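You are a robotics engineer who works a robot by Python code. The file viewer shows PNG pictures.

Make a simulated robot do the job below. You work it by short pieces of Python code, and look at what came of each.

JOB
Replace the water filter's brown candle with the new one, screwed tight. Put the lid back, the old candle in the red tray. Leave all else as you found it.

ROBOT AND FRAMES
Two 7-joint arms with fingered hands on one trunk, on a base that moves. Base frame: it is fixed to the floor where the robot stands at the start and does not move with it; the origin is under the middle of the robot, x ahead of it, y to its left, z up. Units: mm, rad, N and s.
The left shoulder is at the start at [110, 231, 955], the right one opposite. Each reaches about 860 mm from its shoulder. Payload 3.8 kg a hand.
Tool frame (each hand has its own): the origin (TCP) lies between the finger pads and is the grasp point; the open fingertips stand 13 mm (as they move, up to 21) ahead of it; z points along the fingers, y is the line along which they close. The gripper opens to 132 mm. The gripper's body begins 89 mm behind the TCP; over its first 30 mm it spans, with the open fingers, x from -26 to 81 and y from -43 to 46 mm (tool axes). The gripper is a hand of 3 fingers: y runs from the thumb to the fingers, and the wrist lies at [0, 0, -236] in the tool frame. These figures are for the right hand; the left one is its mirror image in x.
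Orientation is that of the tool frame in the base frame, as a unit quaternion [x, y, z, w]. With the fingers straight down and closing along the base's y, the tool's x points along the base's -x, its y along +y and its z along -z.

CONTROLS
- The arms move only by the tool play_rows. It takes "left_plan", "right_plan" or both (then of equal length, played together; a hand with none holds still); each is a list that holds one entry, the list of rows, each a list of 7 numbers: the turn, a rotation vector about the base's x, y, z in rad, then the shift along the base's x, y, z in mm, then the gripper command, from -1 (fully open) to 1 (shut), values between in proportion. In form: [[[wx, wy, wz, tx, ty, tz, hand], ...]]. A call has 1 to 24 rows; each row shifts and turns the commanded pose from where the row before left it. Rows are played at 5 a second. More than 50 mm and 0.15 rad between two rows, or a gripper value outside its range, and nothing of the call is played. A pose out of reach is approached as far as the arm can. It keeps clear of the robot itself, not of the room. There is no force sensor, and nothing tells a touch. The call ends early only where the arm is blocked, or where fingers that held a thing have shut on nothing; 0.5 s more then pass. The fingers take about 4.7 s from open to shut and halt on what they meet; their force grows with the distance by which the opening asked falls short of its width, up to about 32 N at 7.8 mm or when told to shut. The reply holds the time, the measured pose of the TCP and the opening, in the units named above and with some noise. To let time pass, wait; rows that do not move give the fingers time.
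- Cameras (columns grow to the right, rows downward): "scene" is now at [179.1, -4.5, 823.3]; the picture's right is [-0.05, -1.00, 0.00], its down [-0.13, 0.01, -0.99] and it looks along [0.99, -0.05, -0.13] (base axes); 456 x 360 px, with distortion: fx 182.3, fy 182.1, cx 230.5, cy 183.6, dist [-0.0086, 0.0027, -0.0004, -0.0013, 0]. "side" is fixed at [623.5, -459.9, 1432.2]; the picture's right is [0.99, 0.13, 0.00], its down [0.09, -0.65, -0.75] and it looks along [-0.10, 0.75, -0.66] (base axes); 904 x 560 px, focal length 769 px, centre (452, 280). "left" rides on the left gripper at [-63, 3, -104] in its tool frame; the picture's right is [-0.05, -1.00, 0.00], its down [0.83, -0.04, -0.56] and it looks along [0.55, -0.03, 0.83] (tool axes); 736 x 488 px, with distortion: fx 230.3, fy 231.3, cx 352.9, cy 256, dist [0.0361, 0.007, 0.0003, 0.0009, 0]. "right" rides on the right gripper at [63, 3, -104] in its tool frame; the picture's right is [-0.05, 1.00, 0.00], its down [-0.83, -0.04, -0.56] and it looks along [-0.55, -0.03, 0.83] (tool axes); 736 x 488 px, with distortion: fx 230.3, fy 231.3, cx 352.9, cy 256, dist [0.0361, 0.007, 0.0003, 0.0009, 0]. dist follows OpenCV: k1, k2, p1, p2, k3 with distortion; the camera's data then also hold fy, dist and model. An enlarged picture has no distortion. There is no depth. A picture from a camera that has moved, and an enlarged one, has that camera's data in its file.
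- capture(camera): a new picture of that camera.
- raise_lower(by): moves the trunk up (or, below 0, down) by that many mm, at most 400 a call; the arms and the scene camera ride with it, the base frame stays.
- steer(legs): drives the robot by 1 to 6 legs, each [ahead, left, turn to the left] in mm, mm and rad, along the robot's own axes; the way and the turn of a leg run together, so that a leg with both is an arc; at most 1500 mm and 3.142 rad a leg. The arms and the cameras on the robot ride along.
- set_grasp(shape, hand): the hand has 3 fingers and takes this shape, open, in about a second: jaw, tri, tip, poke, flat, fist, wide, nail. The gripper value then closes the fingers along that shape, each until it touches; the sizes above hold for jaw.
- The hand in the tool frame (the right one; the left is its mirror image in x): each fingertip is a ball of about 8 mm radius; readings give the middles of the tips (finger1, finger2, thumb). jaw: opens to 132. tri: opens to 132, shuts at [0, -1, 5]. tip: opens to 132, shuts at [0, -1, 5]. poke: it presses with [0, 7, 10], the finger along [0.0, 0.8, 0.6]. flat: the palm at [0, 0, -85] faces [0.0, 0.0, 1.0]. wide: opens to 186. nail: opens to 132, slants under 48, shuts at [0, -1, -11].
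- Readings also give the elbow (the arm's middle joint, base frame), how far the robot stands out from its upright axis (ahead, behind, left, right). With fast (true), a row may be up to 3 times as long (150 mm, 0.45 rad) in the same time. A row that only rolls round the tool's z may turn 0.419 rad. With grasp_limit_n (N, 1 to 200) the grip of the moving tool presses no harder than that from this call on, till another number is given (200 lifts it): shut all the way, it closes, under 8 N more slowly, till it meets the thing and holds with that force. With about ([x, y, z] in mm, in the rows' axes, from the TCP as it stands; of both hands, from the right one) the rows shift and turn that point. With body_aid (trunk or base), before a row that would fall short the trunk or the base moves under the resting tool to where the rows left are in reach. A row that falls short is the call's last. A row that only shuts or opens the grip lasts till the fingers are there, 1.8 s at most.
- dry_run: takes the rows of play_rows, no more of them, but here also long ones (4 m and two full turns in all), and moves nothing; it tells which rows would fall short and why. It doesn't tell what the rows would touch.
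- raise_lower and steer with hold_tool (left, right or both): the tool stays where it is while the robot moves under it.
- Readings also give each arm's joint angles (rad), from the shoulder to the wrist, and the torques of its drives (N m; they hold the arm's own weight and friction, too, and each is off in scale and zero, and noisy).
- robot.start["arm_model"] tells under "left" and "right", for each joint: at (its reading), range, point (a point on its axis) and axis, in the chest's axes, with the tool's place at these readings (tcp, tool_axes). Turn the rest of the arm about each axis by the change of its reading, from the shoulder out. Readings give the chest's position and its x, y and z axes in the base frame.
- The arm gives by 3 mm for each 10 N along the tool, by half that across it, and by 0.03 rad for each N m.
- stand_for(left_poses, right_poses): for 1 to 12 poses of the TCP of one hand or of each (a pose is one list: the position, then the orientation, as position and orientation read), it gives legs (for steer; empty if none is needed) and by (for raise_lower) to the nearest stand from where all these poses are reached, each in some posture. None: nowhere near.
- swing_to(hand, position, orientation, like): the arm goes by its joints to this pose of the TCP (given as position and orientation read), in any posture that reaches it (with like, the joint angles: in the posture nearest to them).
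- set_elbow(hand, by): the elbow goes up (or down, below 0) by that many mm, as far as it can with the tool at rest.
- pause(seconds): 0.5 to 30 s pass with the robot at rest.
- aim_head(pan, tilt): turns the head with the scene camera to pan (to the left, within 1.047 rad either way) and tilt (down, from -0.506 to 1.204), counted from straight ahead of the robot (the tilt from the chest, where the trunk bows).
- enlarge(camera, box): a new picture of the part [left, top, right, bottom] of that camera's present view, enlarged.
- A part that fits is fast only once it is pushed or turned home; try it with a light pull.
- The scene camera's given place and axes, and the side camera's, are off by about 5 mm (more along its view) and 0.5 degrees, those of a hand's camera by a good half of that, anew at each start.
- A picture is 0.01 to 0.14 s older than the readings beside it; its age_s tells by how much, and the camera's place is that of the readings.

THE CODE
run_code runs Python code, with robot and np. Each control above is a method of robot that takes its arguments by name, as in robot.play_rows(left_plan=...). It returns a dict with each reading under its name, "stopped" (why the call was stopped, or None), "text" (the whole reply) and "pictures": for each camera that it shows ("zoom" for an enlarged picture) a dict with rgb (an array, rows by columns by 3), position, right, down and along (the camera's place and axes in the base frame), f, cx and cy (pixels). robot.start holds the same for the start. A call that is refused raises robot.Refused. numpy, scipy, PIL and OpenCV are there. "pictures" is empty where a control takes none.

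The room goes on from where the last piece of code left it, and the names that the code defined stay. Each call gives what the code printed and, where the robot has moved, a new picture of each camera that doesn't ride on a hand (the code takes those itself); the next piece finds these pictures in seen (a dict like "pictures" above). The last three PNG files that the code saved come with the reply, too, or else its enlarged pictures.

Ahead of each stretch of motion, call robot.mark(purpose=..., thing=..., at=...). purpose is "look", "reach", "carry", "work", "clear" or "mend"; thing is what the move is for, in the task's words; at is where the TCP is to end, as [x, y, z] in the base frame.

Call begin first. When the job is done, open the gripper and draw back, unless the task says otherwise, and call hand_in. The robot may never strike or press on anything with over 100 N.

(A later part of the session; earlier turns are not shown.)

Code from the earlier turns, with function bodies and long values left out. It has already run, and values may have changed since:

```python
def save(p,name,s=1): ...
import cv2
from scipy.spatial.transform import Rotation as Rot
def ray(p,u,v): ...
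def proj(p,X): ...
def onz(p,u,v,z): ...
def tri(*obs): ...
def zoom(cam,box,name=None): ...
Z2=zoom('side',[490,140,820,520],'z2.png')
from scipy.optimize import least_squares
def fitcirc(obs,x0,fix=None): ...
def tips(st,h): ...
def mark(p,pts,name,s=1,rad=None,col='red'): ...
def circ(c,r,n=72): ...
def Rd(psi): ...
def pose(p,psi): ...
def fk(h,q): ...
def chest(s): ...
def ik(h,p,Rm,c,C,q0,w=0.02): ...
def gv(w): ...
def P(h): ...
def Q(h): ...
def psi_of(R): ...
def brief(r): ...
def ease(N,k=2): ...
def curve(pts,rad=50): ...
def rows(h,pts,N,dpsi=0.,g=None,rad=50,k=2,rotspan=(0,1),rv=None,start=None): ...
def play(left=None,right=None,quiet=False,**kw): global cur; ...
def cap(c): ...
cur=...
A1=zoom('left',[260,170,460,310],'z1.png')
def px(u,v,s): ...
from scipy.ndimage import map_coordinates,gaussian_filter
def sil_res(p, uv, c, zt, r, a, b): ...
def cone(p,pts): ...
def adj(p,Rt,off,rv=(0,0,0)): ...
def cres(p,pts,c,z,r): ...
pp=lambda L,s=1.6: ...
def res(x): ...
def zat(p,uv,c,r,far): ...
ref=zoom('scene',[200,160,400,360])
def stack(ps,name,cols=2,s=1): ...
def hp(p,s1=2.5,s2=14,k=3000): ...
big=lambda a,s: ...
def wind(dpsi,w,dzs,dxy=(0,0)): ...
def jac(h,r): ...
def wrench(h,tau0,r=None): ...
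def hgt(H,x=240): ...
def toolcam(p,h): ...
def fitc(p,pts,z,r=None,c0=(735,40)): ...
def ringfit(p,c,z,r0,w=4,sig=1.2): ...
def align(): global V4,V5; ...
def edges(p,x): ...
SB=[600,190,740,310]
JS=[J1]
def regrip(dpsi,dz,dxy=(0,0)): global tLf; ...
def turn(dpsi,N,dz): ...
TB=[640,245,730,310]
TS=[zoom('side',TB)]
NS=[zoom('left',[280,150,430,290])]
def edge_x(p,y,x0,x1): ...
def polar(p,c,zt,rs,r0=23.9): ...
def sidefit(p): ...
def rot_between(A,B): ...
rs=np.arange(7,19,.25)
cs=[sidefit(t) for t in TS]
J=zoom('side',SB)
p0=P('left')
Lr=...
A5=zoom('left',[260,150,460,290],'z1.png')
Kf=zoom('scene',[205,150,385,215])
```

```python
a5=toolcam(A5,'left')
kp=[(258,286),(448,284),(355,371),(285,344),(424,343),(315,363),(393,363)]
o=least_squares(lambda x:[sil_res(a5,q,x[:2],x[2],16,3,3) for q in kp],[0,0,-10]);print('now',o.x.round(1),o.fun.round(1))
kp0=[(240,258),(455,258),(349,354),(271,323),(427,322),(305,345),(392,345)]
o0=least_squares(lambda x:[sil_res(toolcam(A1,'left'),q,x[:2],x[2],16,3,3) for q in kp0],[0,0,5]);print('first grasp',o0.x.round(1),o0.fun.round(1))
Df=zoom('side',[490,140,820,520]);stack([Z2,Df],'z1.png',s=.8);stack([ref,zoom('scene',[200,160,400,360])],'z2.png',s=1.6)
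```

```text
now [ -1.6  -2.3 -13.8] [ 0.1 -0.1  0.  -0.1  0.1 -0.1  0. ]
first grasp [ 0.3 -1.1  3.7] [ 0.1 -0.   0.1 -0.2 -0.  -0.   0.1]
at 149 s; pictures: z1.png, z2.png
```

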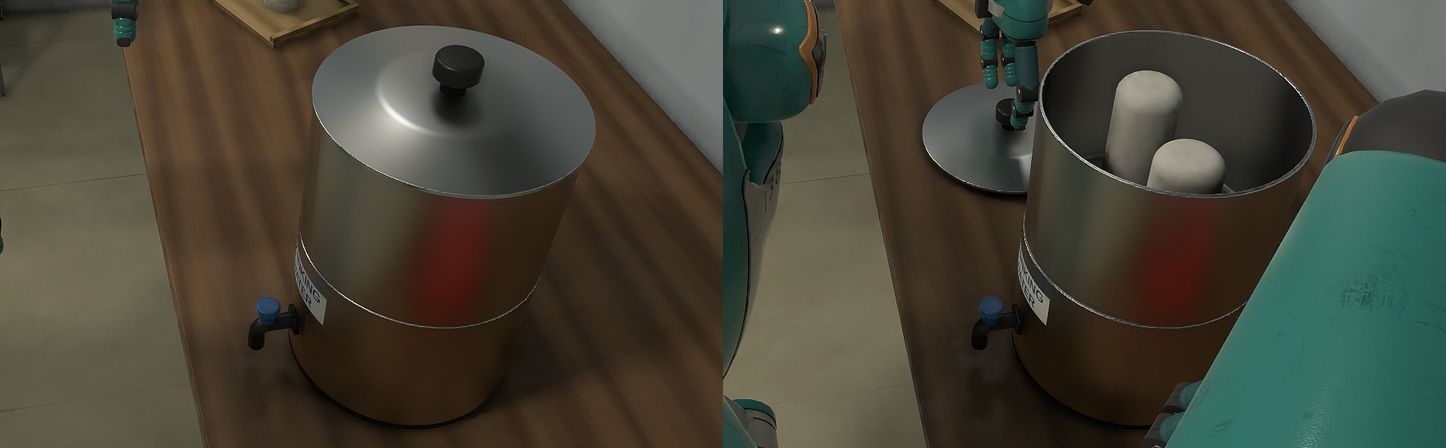

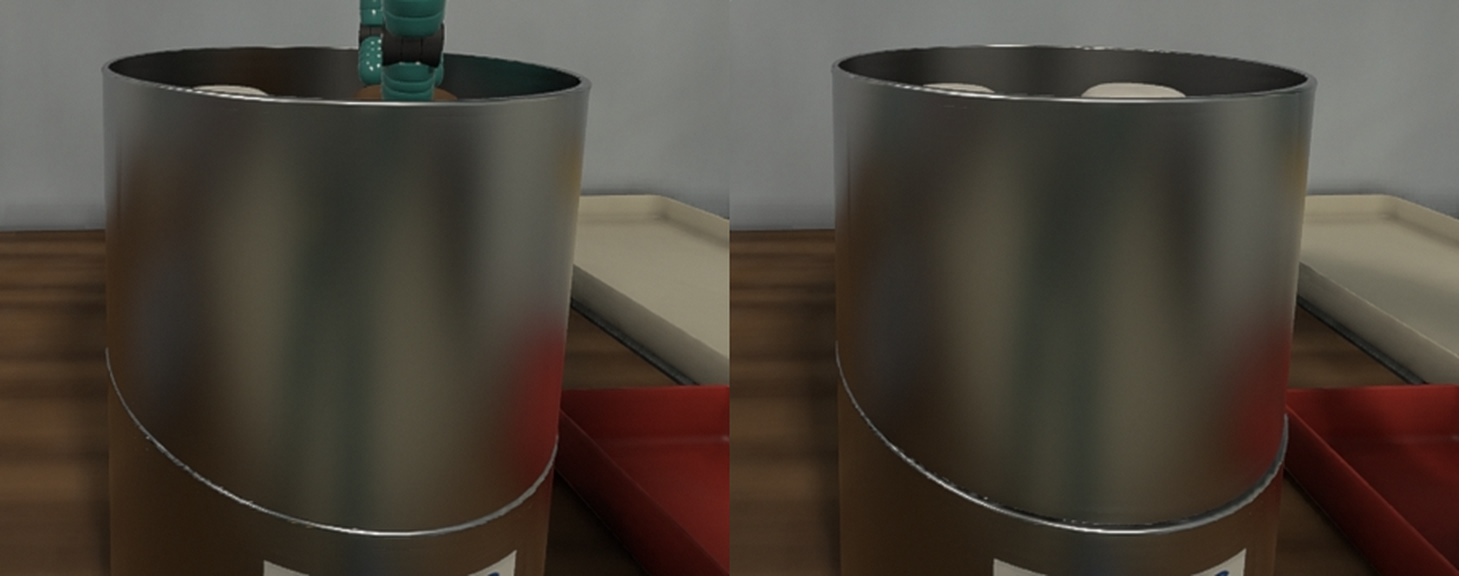

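```python
d=Rot.from_rotvec([0,0,.319]).apply([-.3,-3.3,-15.8])
robot.mark(purpose='reach',thing='lid of the water filter',at=[float(x) for x in (P('left')+d).round()])
play(left=rows('left',[P('left')+d],4,g=gv(46))+[[0,0,0,0,0,0,1]],grasp_limit_n=20);print(cur['left_fingertips'])
A6=zoom('left',[260,170,460,310])
assert not cur['stopped'] and 18<cur['left_width']<32
robot.mark(purpose='carry',thing='lid of the water filter',at=[733,48,1113])
p0=P('left')
play(left=rows('left',[[p0[0],p0[1],1140],[733,48,1118]],22,rad=55,k=4));print(cur['left_fingertips'])
tLl=np.array(cur['left_joint torques'])
A7=zoom('scene',[195,100,395,220]);save(A7,'z2.png',2.5);A8=zoom('side',[540,110,820,320],'z3.png');stack([A6,zoom('left',[260,170,460,310])],'z1.png')
```

```text
stopped None t 151.4
left [623.3, 303.1, 840.7] psi 0.319 z [ 0.    -0.002 -1.   ] w 23.1 q [1.63, 1.138, -1.676, 2.044, -1.665, 1.145, -0.311] tau [12.9, 4.26, 6.18, -0.39, 0.04, -0.08, 0.01]
right [769.8, -216.1, 982.9] psi 1.068 z [-0.003 -0.002 -1.   ] w 66.0 q [1.613, 1.684, -1.363, 2.117, 1.778, -1.422, -1.538] tau [11.33, 3.86, 5.67, -0.22, 0.14, -0.25, -0.13]
[[-11.9, 19.4, 5.1], [12.2, 17.5, 4.8], [0.0, -21.4, 3.6]]
stopped None t 156.4
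left [733.6, 46.7, 1119.8] psi 0.319 z [ 0.    -0.002 -1.   ] w 22.4 q [2.236, 0.475, -1.429, 1.328, -1.087, 1.593, -0.246] tau [16.08, 7.22, 6.31, -3.08, 0.05, 0.04, 0.01]
right [769.9, -216.0, 982.8] psi 1.068 z [-0.003 -0.002 -1.   ] w 66.0 q [1.609, 1.681, -1.367, 2.115, 1.777, -1.419, -1.539] tau [11.21, 4.09, 5.65, -0.2, 0.11, -0.26, -0.13]
[[-13.0, 19.6, 5.8], [12.2, 17.5, 4.8], [0.1, -19.8, 4.8]]
at 156 s; pictures: scene, side, z2.png, z3.png, z1.png
```

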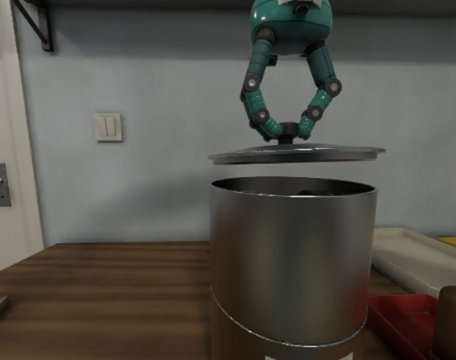

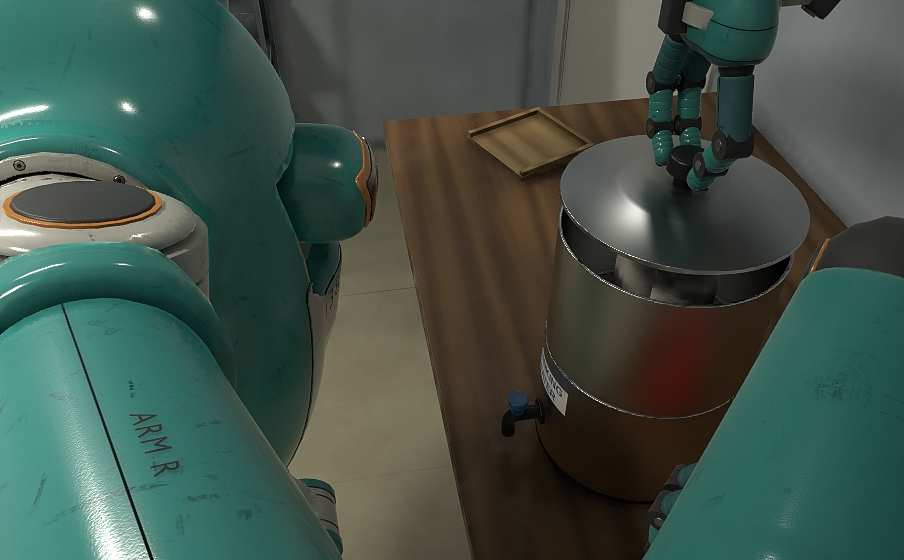

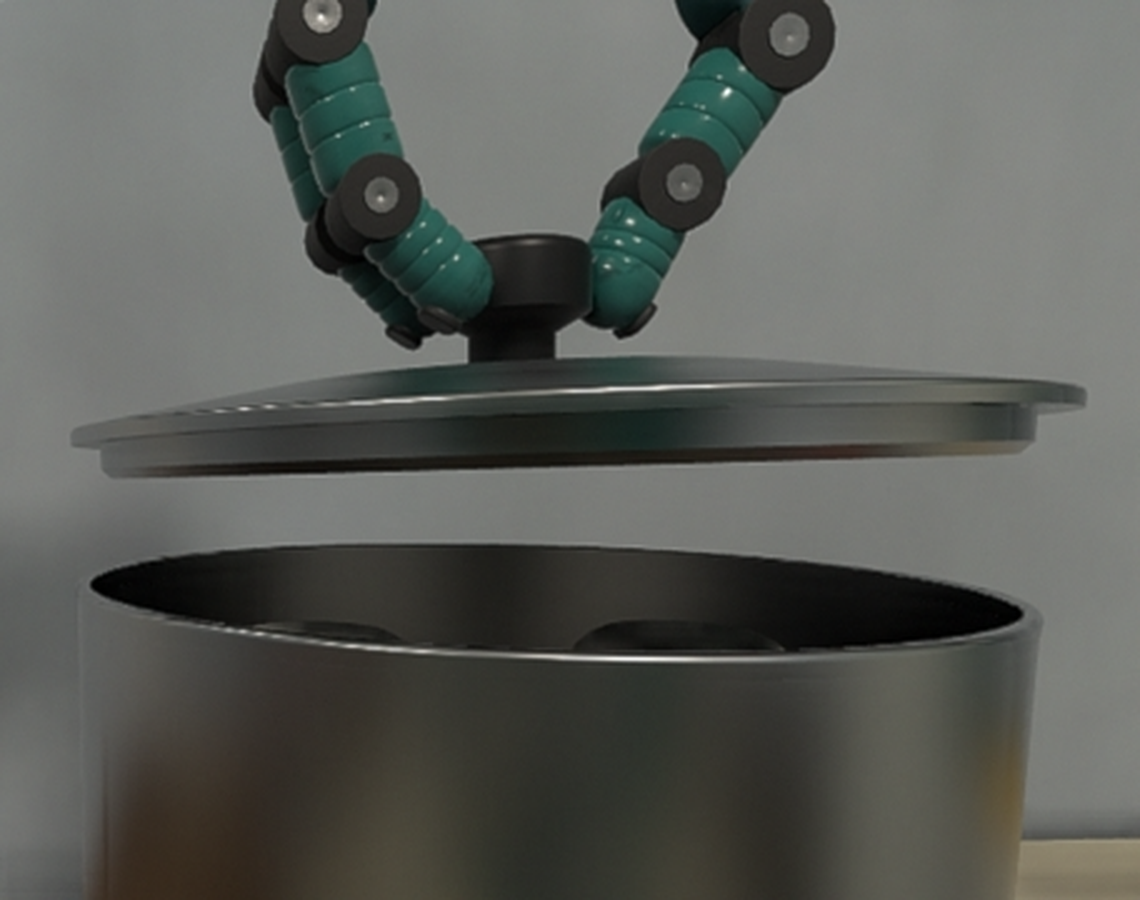

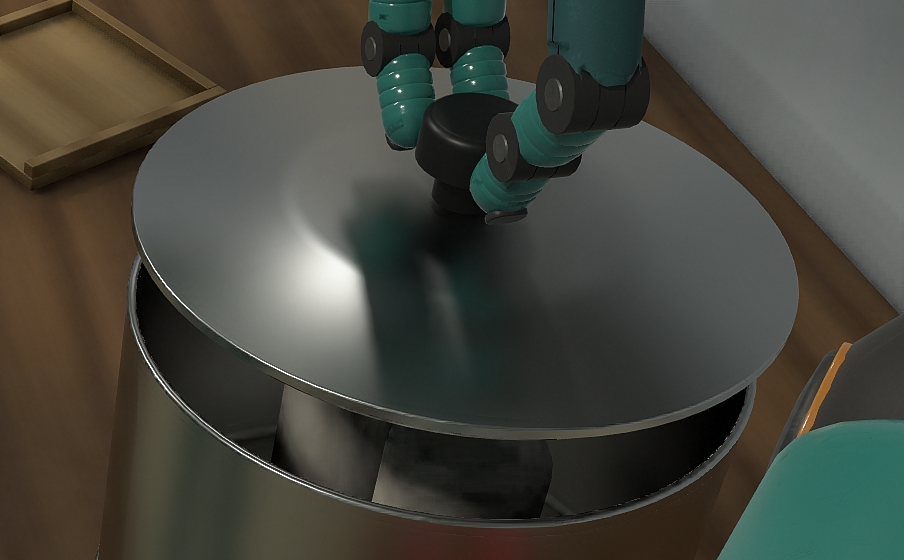

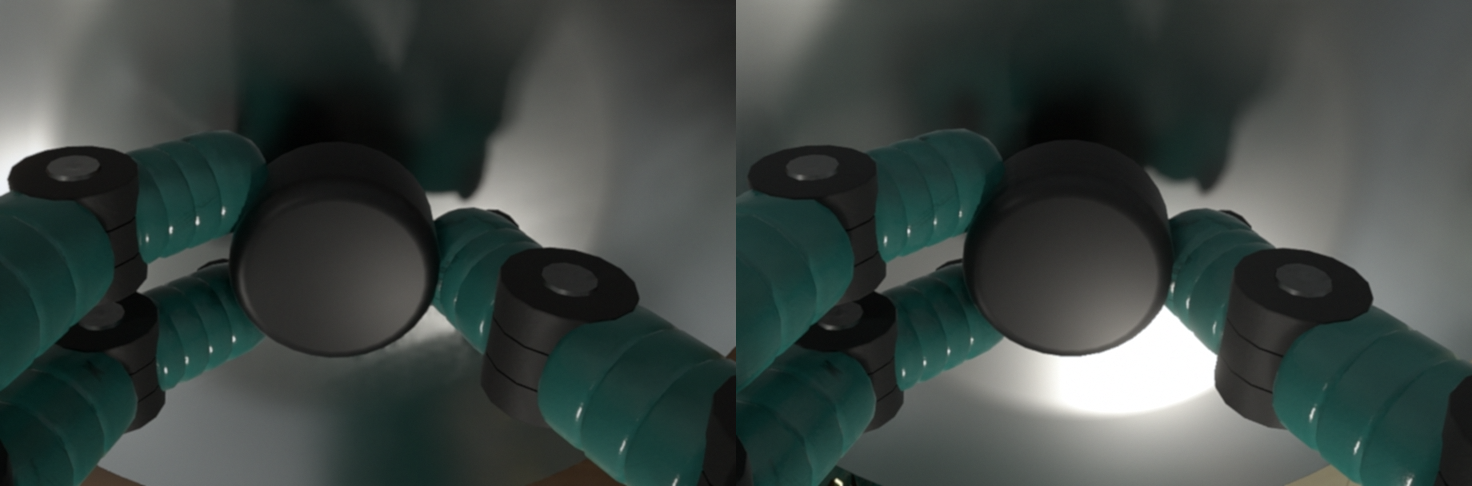

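```python
def c3res(p,pts,c,rv,r,dz=0):
    R=Rot.from_rotvec([rv[0],rv[1],0]);th=np.linspace(0,2*np.pi,2881)
    Pp=np.array(c)+R.apply(np.stack([r*np.cos(th),r*np.sin(th),dz+0*th],1));uv=proj(p,Pp);o=[]
    hull=uv.astype(np.float32).reshape(-1,1,2)
    for q in pts:
        i=np.linalg.norm(uv-np.array(q),axis=1).argmin()
        o.append(cv2.pointPolygonTest(hull,(float(q[0]),float(q[1])),True)*np.linalg.norm(Pp[i]-p['position'])/p['f'])
    return o
def lsq(f,x0,h):
    x0=np.array(x0,float);h=np.array(h,float)
    J=lambda x:np.stack([(np.array(f(x+np.eye(len(x))[i]*h[i]))-np.array(f(x-np.eye(len(x))[i]*h[i])))/(2*h[i]) for i in range(len(x))],1)
    return least_squares(f,x0,jac=J,x_scale=h)
rimS=pp([(90,585),(1022,612),(450,545),(750,555),(200,555),(300,634),(600,650),(900,640)],2.5) # inner edge
rimD=[(137,295),(160,370),(240,447),(380,503),(510,519),(640,497),(720,447),(748,395)]
oS=lsq(lambda x:c3res(A7,rimS,x,(0,0),90),[733,48,1051],[.2]*3);oD=lsq(lambda x:c3res(A8,rimD,x,(0,0),90),[735,55,1051],[.2]*3)
print(oS.x.round(1),oS.fun.round(1),oD.x.round(1),oD.fun.round(1))
lidD=[(134,207),(350,66),(226,92),(799,290),(700,160),(770,225),(200,320),(350,402),(540,430),(700,403),(775,350)]
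def ext(p,c,rv,r,dz):
    R=Rot.from_rotvec([rv[0],rv[1],0]);th=np.linspace(0,2*np.pi,2881)
    uv=proj(p,np.array(c)+R.apply(np.stack([r*np.cos(th),r*np.sin(th),dz+0*th],1)));return uv[[uv[:,0].argmin(),uv[:,0].argmax()]]
def f(x):
    e=(ext(A7,oS.x+x[:3],x[3:5],x[5],0)-np.array(pp([(71,432),(1087,392)],2.5))).ravel()*230/A7['f']
    return np.r_[c3res(A8,lidD,oD.x+x[:3],x[3:5],x[5]),e,c3res(A7,pp([(600,388),(300,404)],2.5),oS.x+x[:3],x[3:5],x[5])]
o=lsq(f,[0,-3,32,-.035,-.01,94.5],[.2,.2,.2,.002,.002,.2]);print(o.x.round(3),o.fun.round(1))
XL=o.x
for r in (87,88,89): print(r,((ext(A7,oS.x+XL[:3],XL[3:5],r,-9)+.5)*2.5).round())
```

```text
[ 732.3   47.6 1051.1] [-0.5 -0.3  1.4 -0.1  1.5  0.2  0.8  1.5] [ 735.    53.1 1054.5] [ 0.3 -0.1 -0.6  0.1  0.1  0.3  0.1 -0.3]
[-7.2100e-01 -8.7400e-01  3.3279e+01 -2.9000e-02  1.7000e-02  9.4089e+01] [ 0.9 -0.5 -0.1 -1.   0.5  0.3 -0.2 -1.   0.1  0.5  0.6  0.2 -0.3 -0.1
  0.1 -0.2  0. ]
87 [[ 109.  475.]
 [1026.  453.]]
88 [[ 104.  475.]
 [1034.  452.]]
89 [[  99.  475.]
 [1042.  452.]]
at 156 s; pictures: none, as the robot has not moved
```

```python
robot.mark(purpose='carry',thing='lid of the water filter',at=[733,47,1101])
play(left=rows('left',[P('left')+[0,0,-18]],4,rv=[.03,-.012,0]));print(wrench('left',tLl))
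A7=zoom('scene',[195,100,395,220]);save(A7,'z2.png',2.5);A8=zoom('side',[540,110,820,320],'z3.png')
```

```text
stopped None t 157.6
left [731.8, 45.5, 1102.1] psi 0.315 z [ 0.014  0.025 -1.   ] w 22.3 q [2.224, 0.463, -1.45, 1.363, -1.121, 1.564, -0.22] tau [15.43, 6.7, 6.17, -3.1, 0.02, 0.06, 0.02]
right [769.9, -216.2, 982.9] psi 1.068 z [-0.003 -0.002 -1.   ] w 66.0 q [1.609, 1.681, -1.367, 2.115, 1.777, -1.419, -1.539] tau [11.06, 3.58, 5.73, -0.27, 0.15, -0.25, -0.16]
[ 0.12  0.02 -0.85  0.01]
at 158 s; pictures: scene, side, z2.png, z3.png
```

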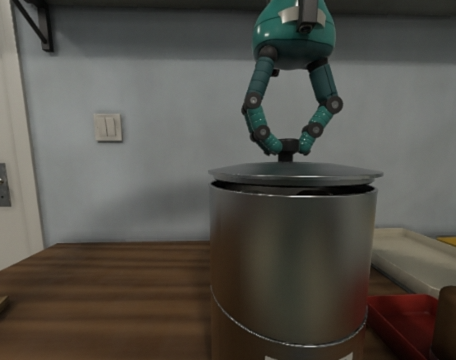

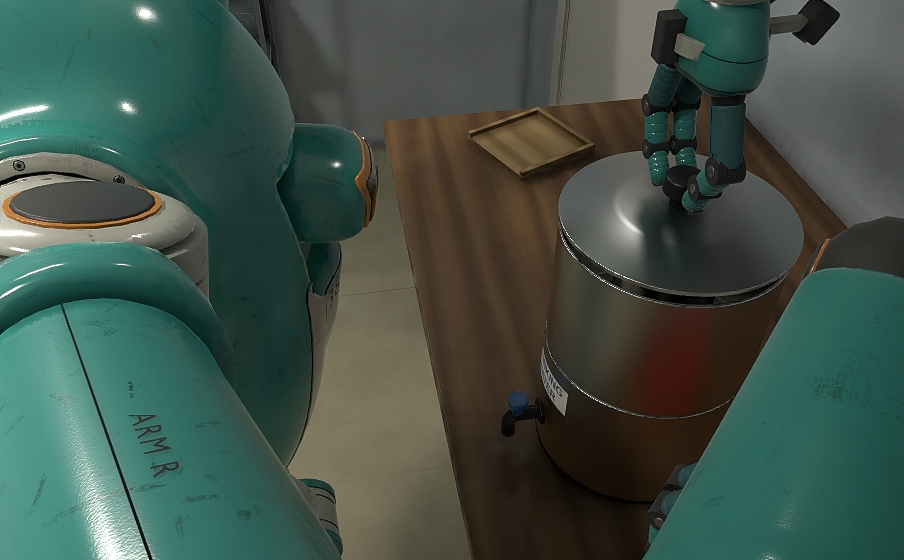

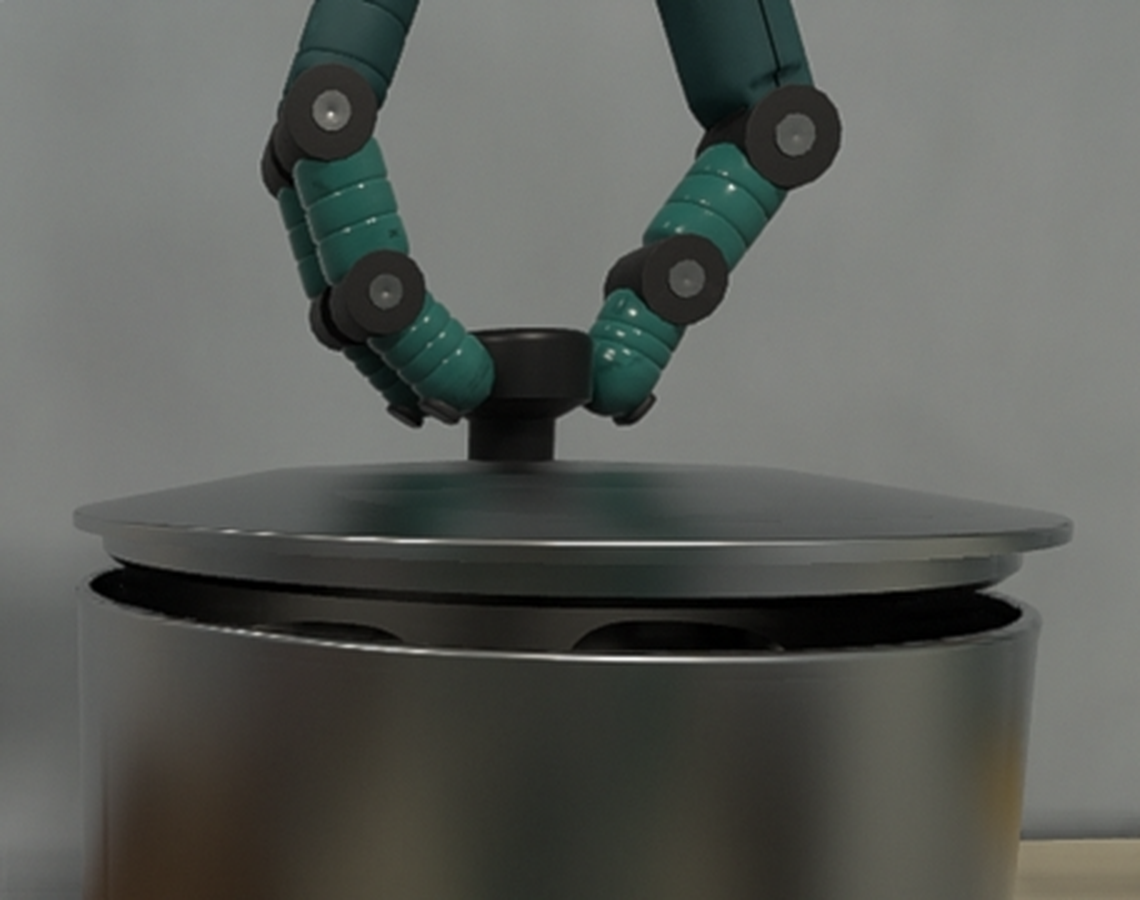

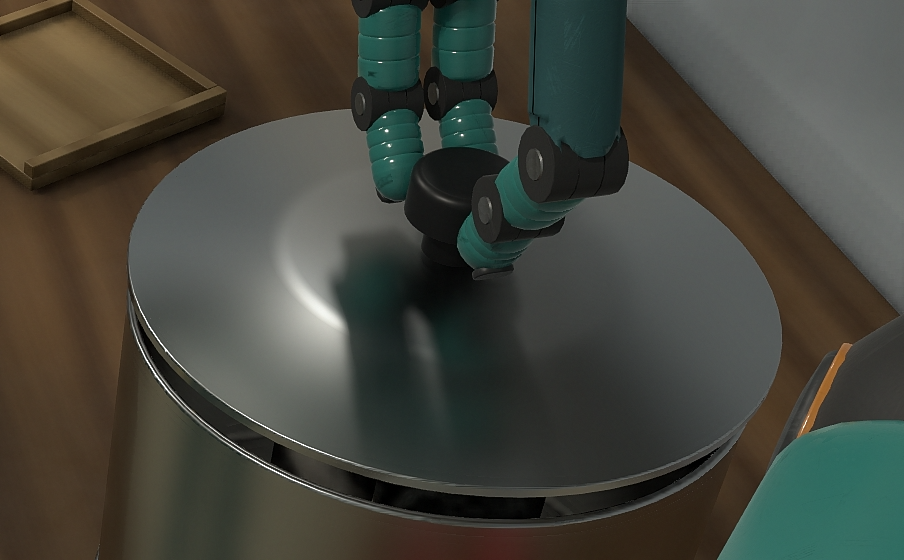

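```python
robot.mark(purpose='carry',thing='lid of the water filter',at=[732,47,1088])
play(left=[[0,0,0,.2,.9,-2,1],[0,0,0,.1,.5,-3,1],[0,0,0,0,0,-3.5,1],[0,0,0,0,0,-3,1],[0,0,0,0,0,-2,1],[0,0,0,0,0,-1.2,1]]);print(wrench('left',tLl))
A7=zoom('scene',[195,100,395,220]);save(A7,'z2.png',2);A8=zoom('side',[540,110,820,320],'z3.png')
```

```text
stopped None t 159.0
left [732.3, 46.7, 1089.9] psi 0.315 z [ 0.015  0.023 -1.   ] w 22.9 q [2.204, 0.468, -1.461, 1.391, -1.136, 1.539, -0.206] tau [13.7, 5.3, 5.11, -2.78, 0.0, 0.06, -0.01]
right [769.7, -216.2, 983.0] psi 1.068 z [-0.003 -0.002 -1.   ] w 66.0 q [1.609, 1.681, -1.367, 2.115, 1.777, -1.419, -1.539] tau [10.5, 3.08, 5.4, -0.34, 0.07, -0.19, -0.12]
[ 0.35  0.03 -4.79 -0.02]
at 159 s; pictures: scene, side, z2.png, z3.png
```

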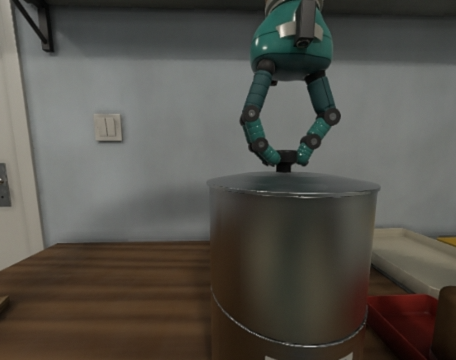

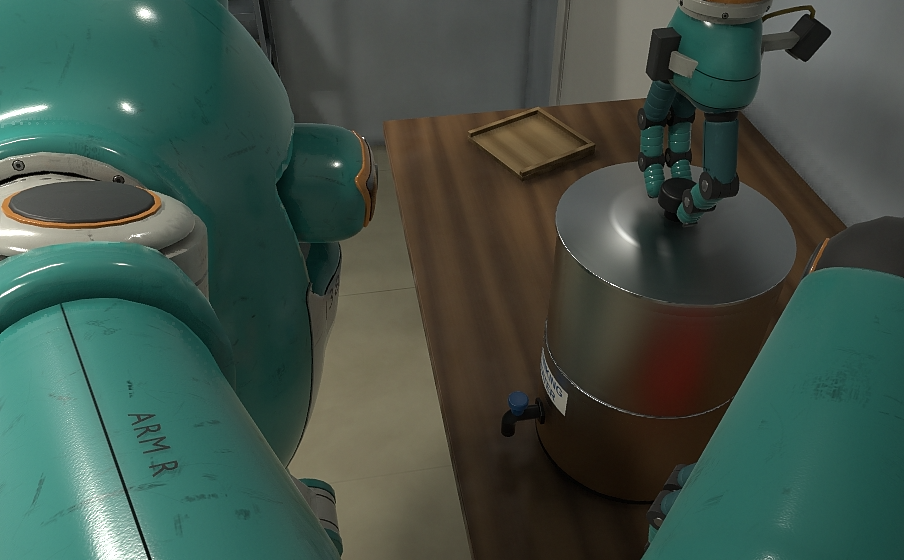

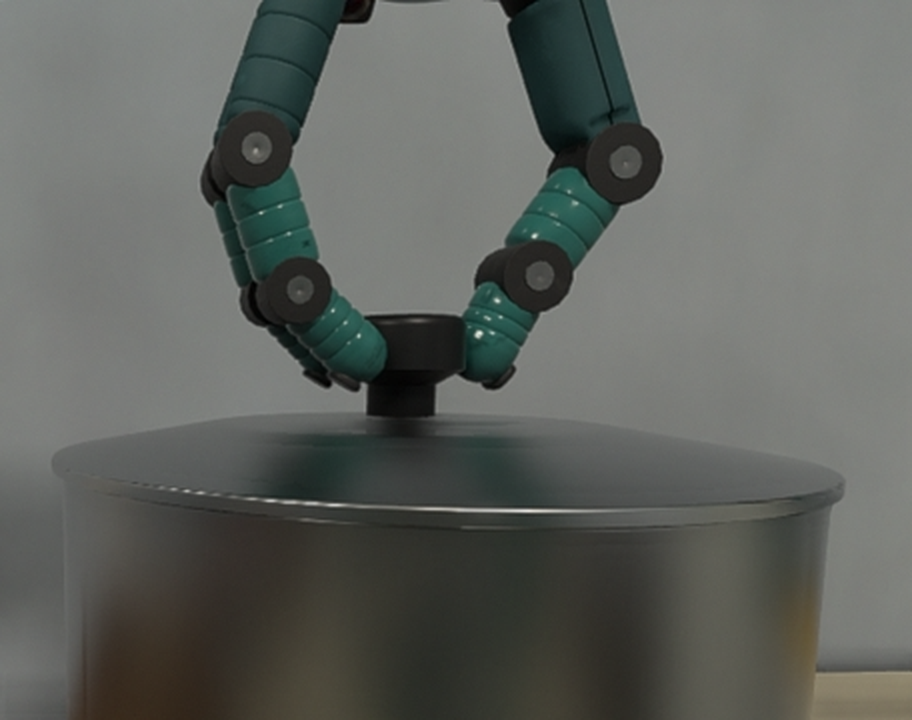

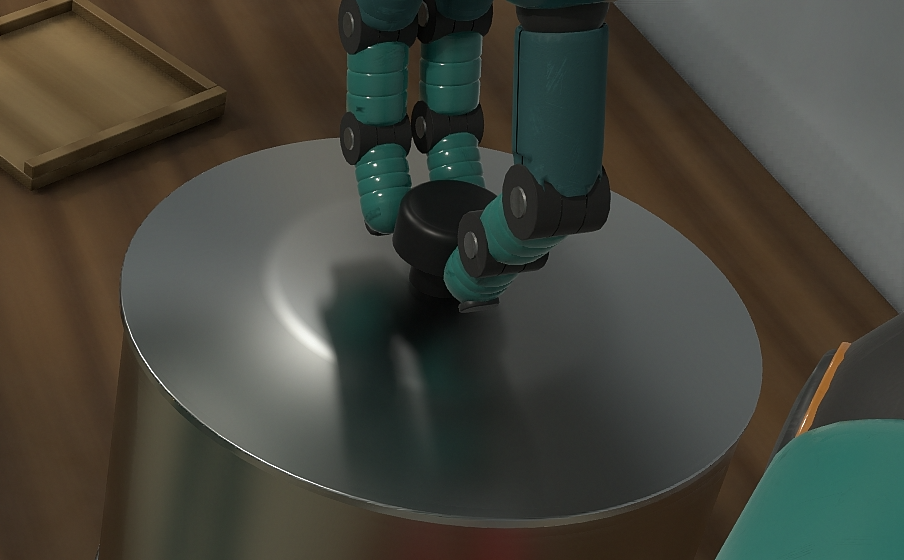

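```python
robot.mark(purpose='clear',thing='lid of the water filter',at=[640,215,1175])
play(left=[[0,0,0,0,0,0,gv(62)]],quiet=True)
assert cur['left_width']>50
Lr=rows('left',[[732,47,1150],[640,215,1175]],11,g=-1);Rr=rows('right',[[735,-275,1060]],11,g=-1)
print(robot.dry_run(left_plan=[Lr],right_plan=[Rr])['text'])
play(left=Lr,right=Rr)
Df=zoom('side',[490,140,820,520]);stack([Z2,Df],'z1.png',s=.8);stack([cap('left'),cap('right')],'z2.png');save(zoom('scene',[195,130,456,360]),'z3.png',2)
```

```text
every row is in reach
left fingertips at the last pose, as now bent (base frame): [[639.0, 257.0, 1171.0], [616.0, 249.0, 1171.0], [652.0, 179.0, 1171.0]]
right fingertips at the last pose, as now bent (base frame): [[693.0, -265.0, 1057.0], [705.0, -244.0, 1057.0], [772.0, -294.0, 1058.0]]
stopped None t 163.5
left [639.4, 214.0, 1175.8] psi 0.317 z [ 0.014  0.025 -1.   ] w 131.4 q [2.234, 1.052, -1.368, 1.812, -1.018, 1.702, -0.295] tau [12.99, 2.02, 5.54, -3.12, -0.03, 0.06, 0.04]
right [734.8, -276.0, 1059.6] psi 1.068 z [-0.003 -0.002 -1.   ] w 131.7 q [1.682, 1.93, -1.264, 2.166, 1.943, -1.583, -1.689] tau [7.66, 2.75, 5.53, -0.68, 0.12, -0.28, -0.14]
at 164 s; pictures: scene, side, z1.png, z2.png, z3.png
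```

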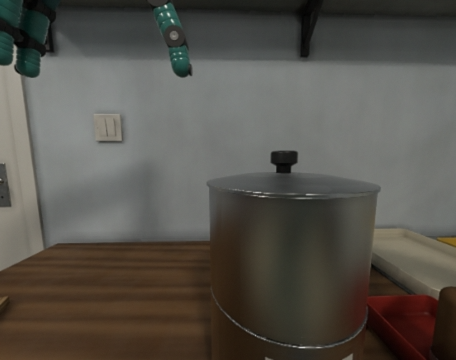

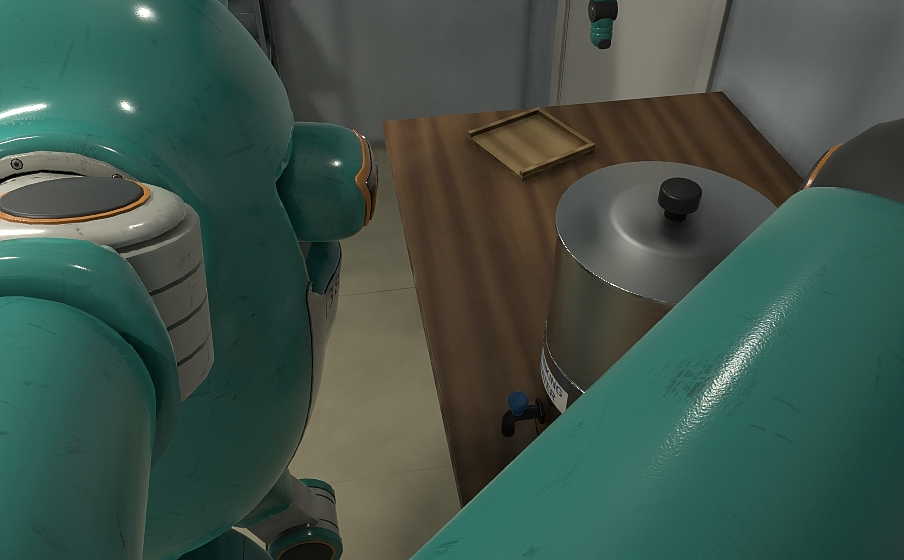

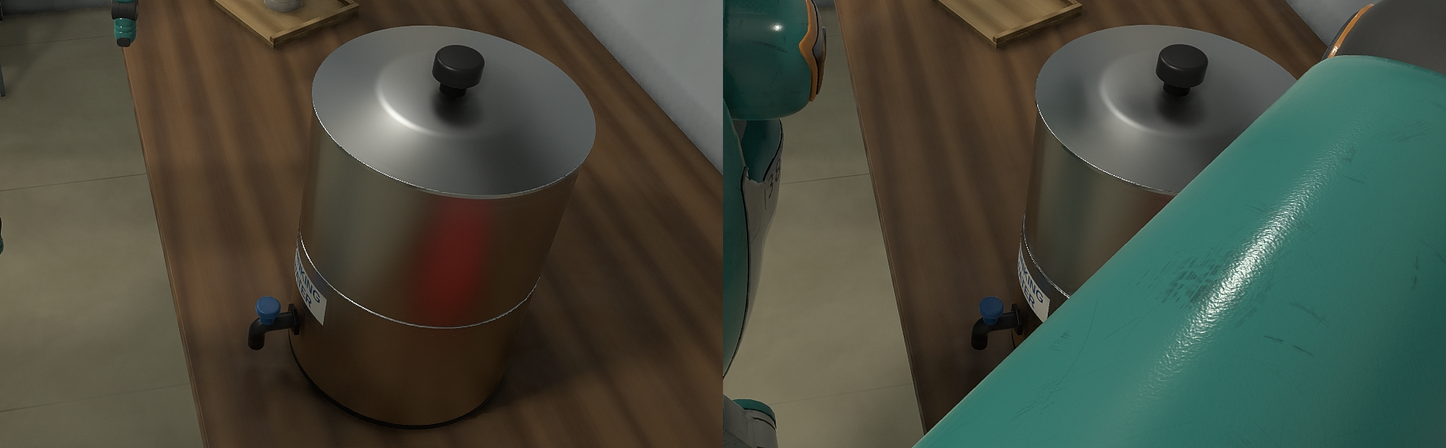

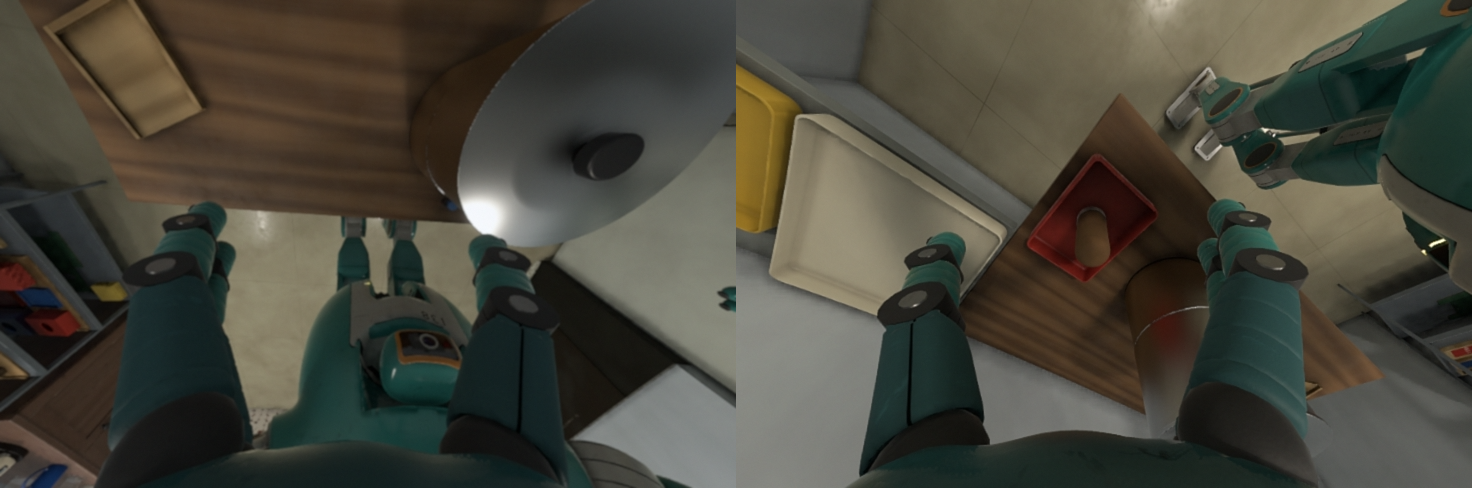

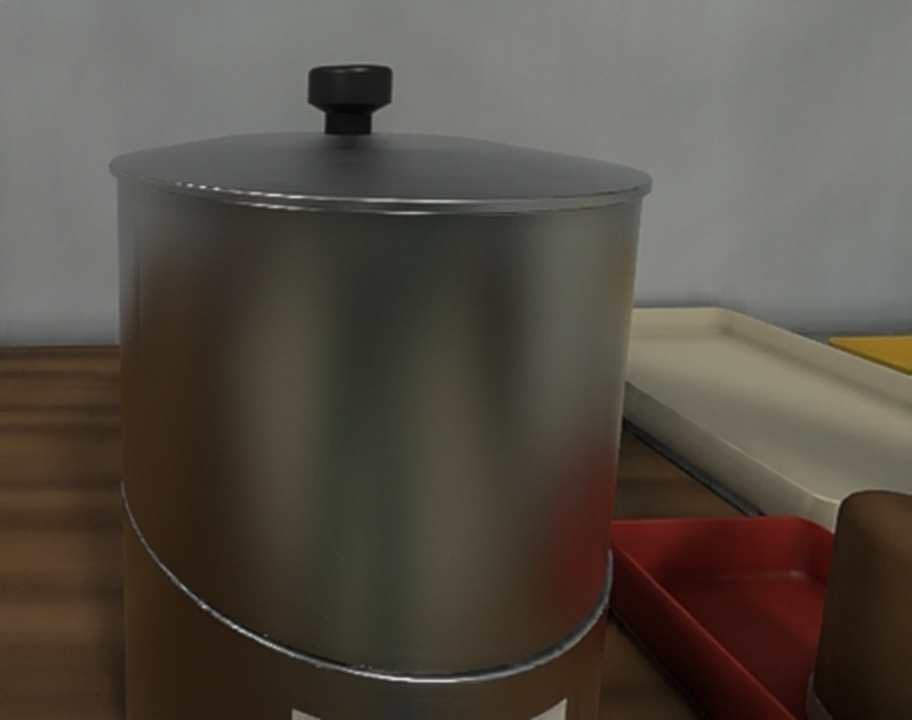

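Request:
hand_in()

```text
Handed in.
```

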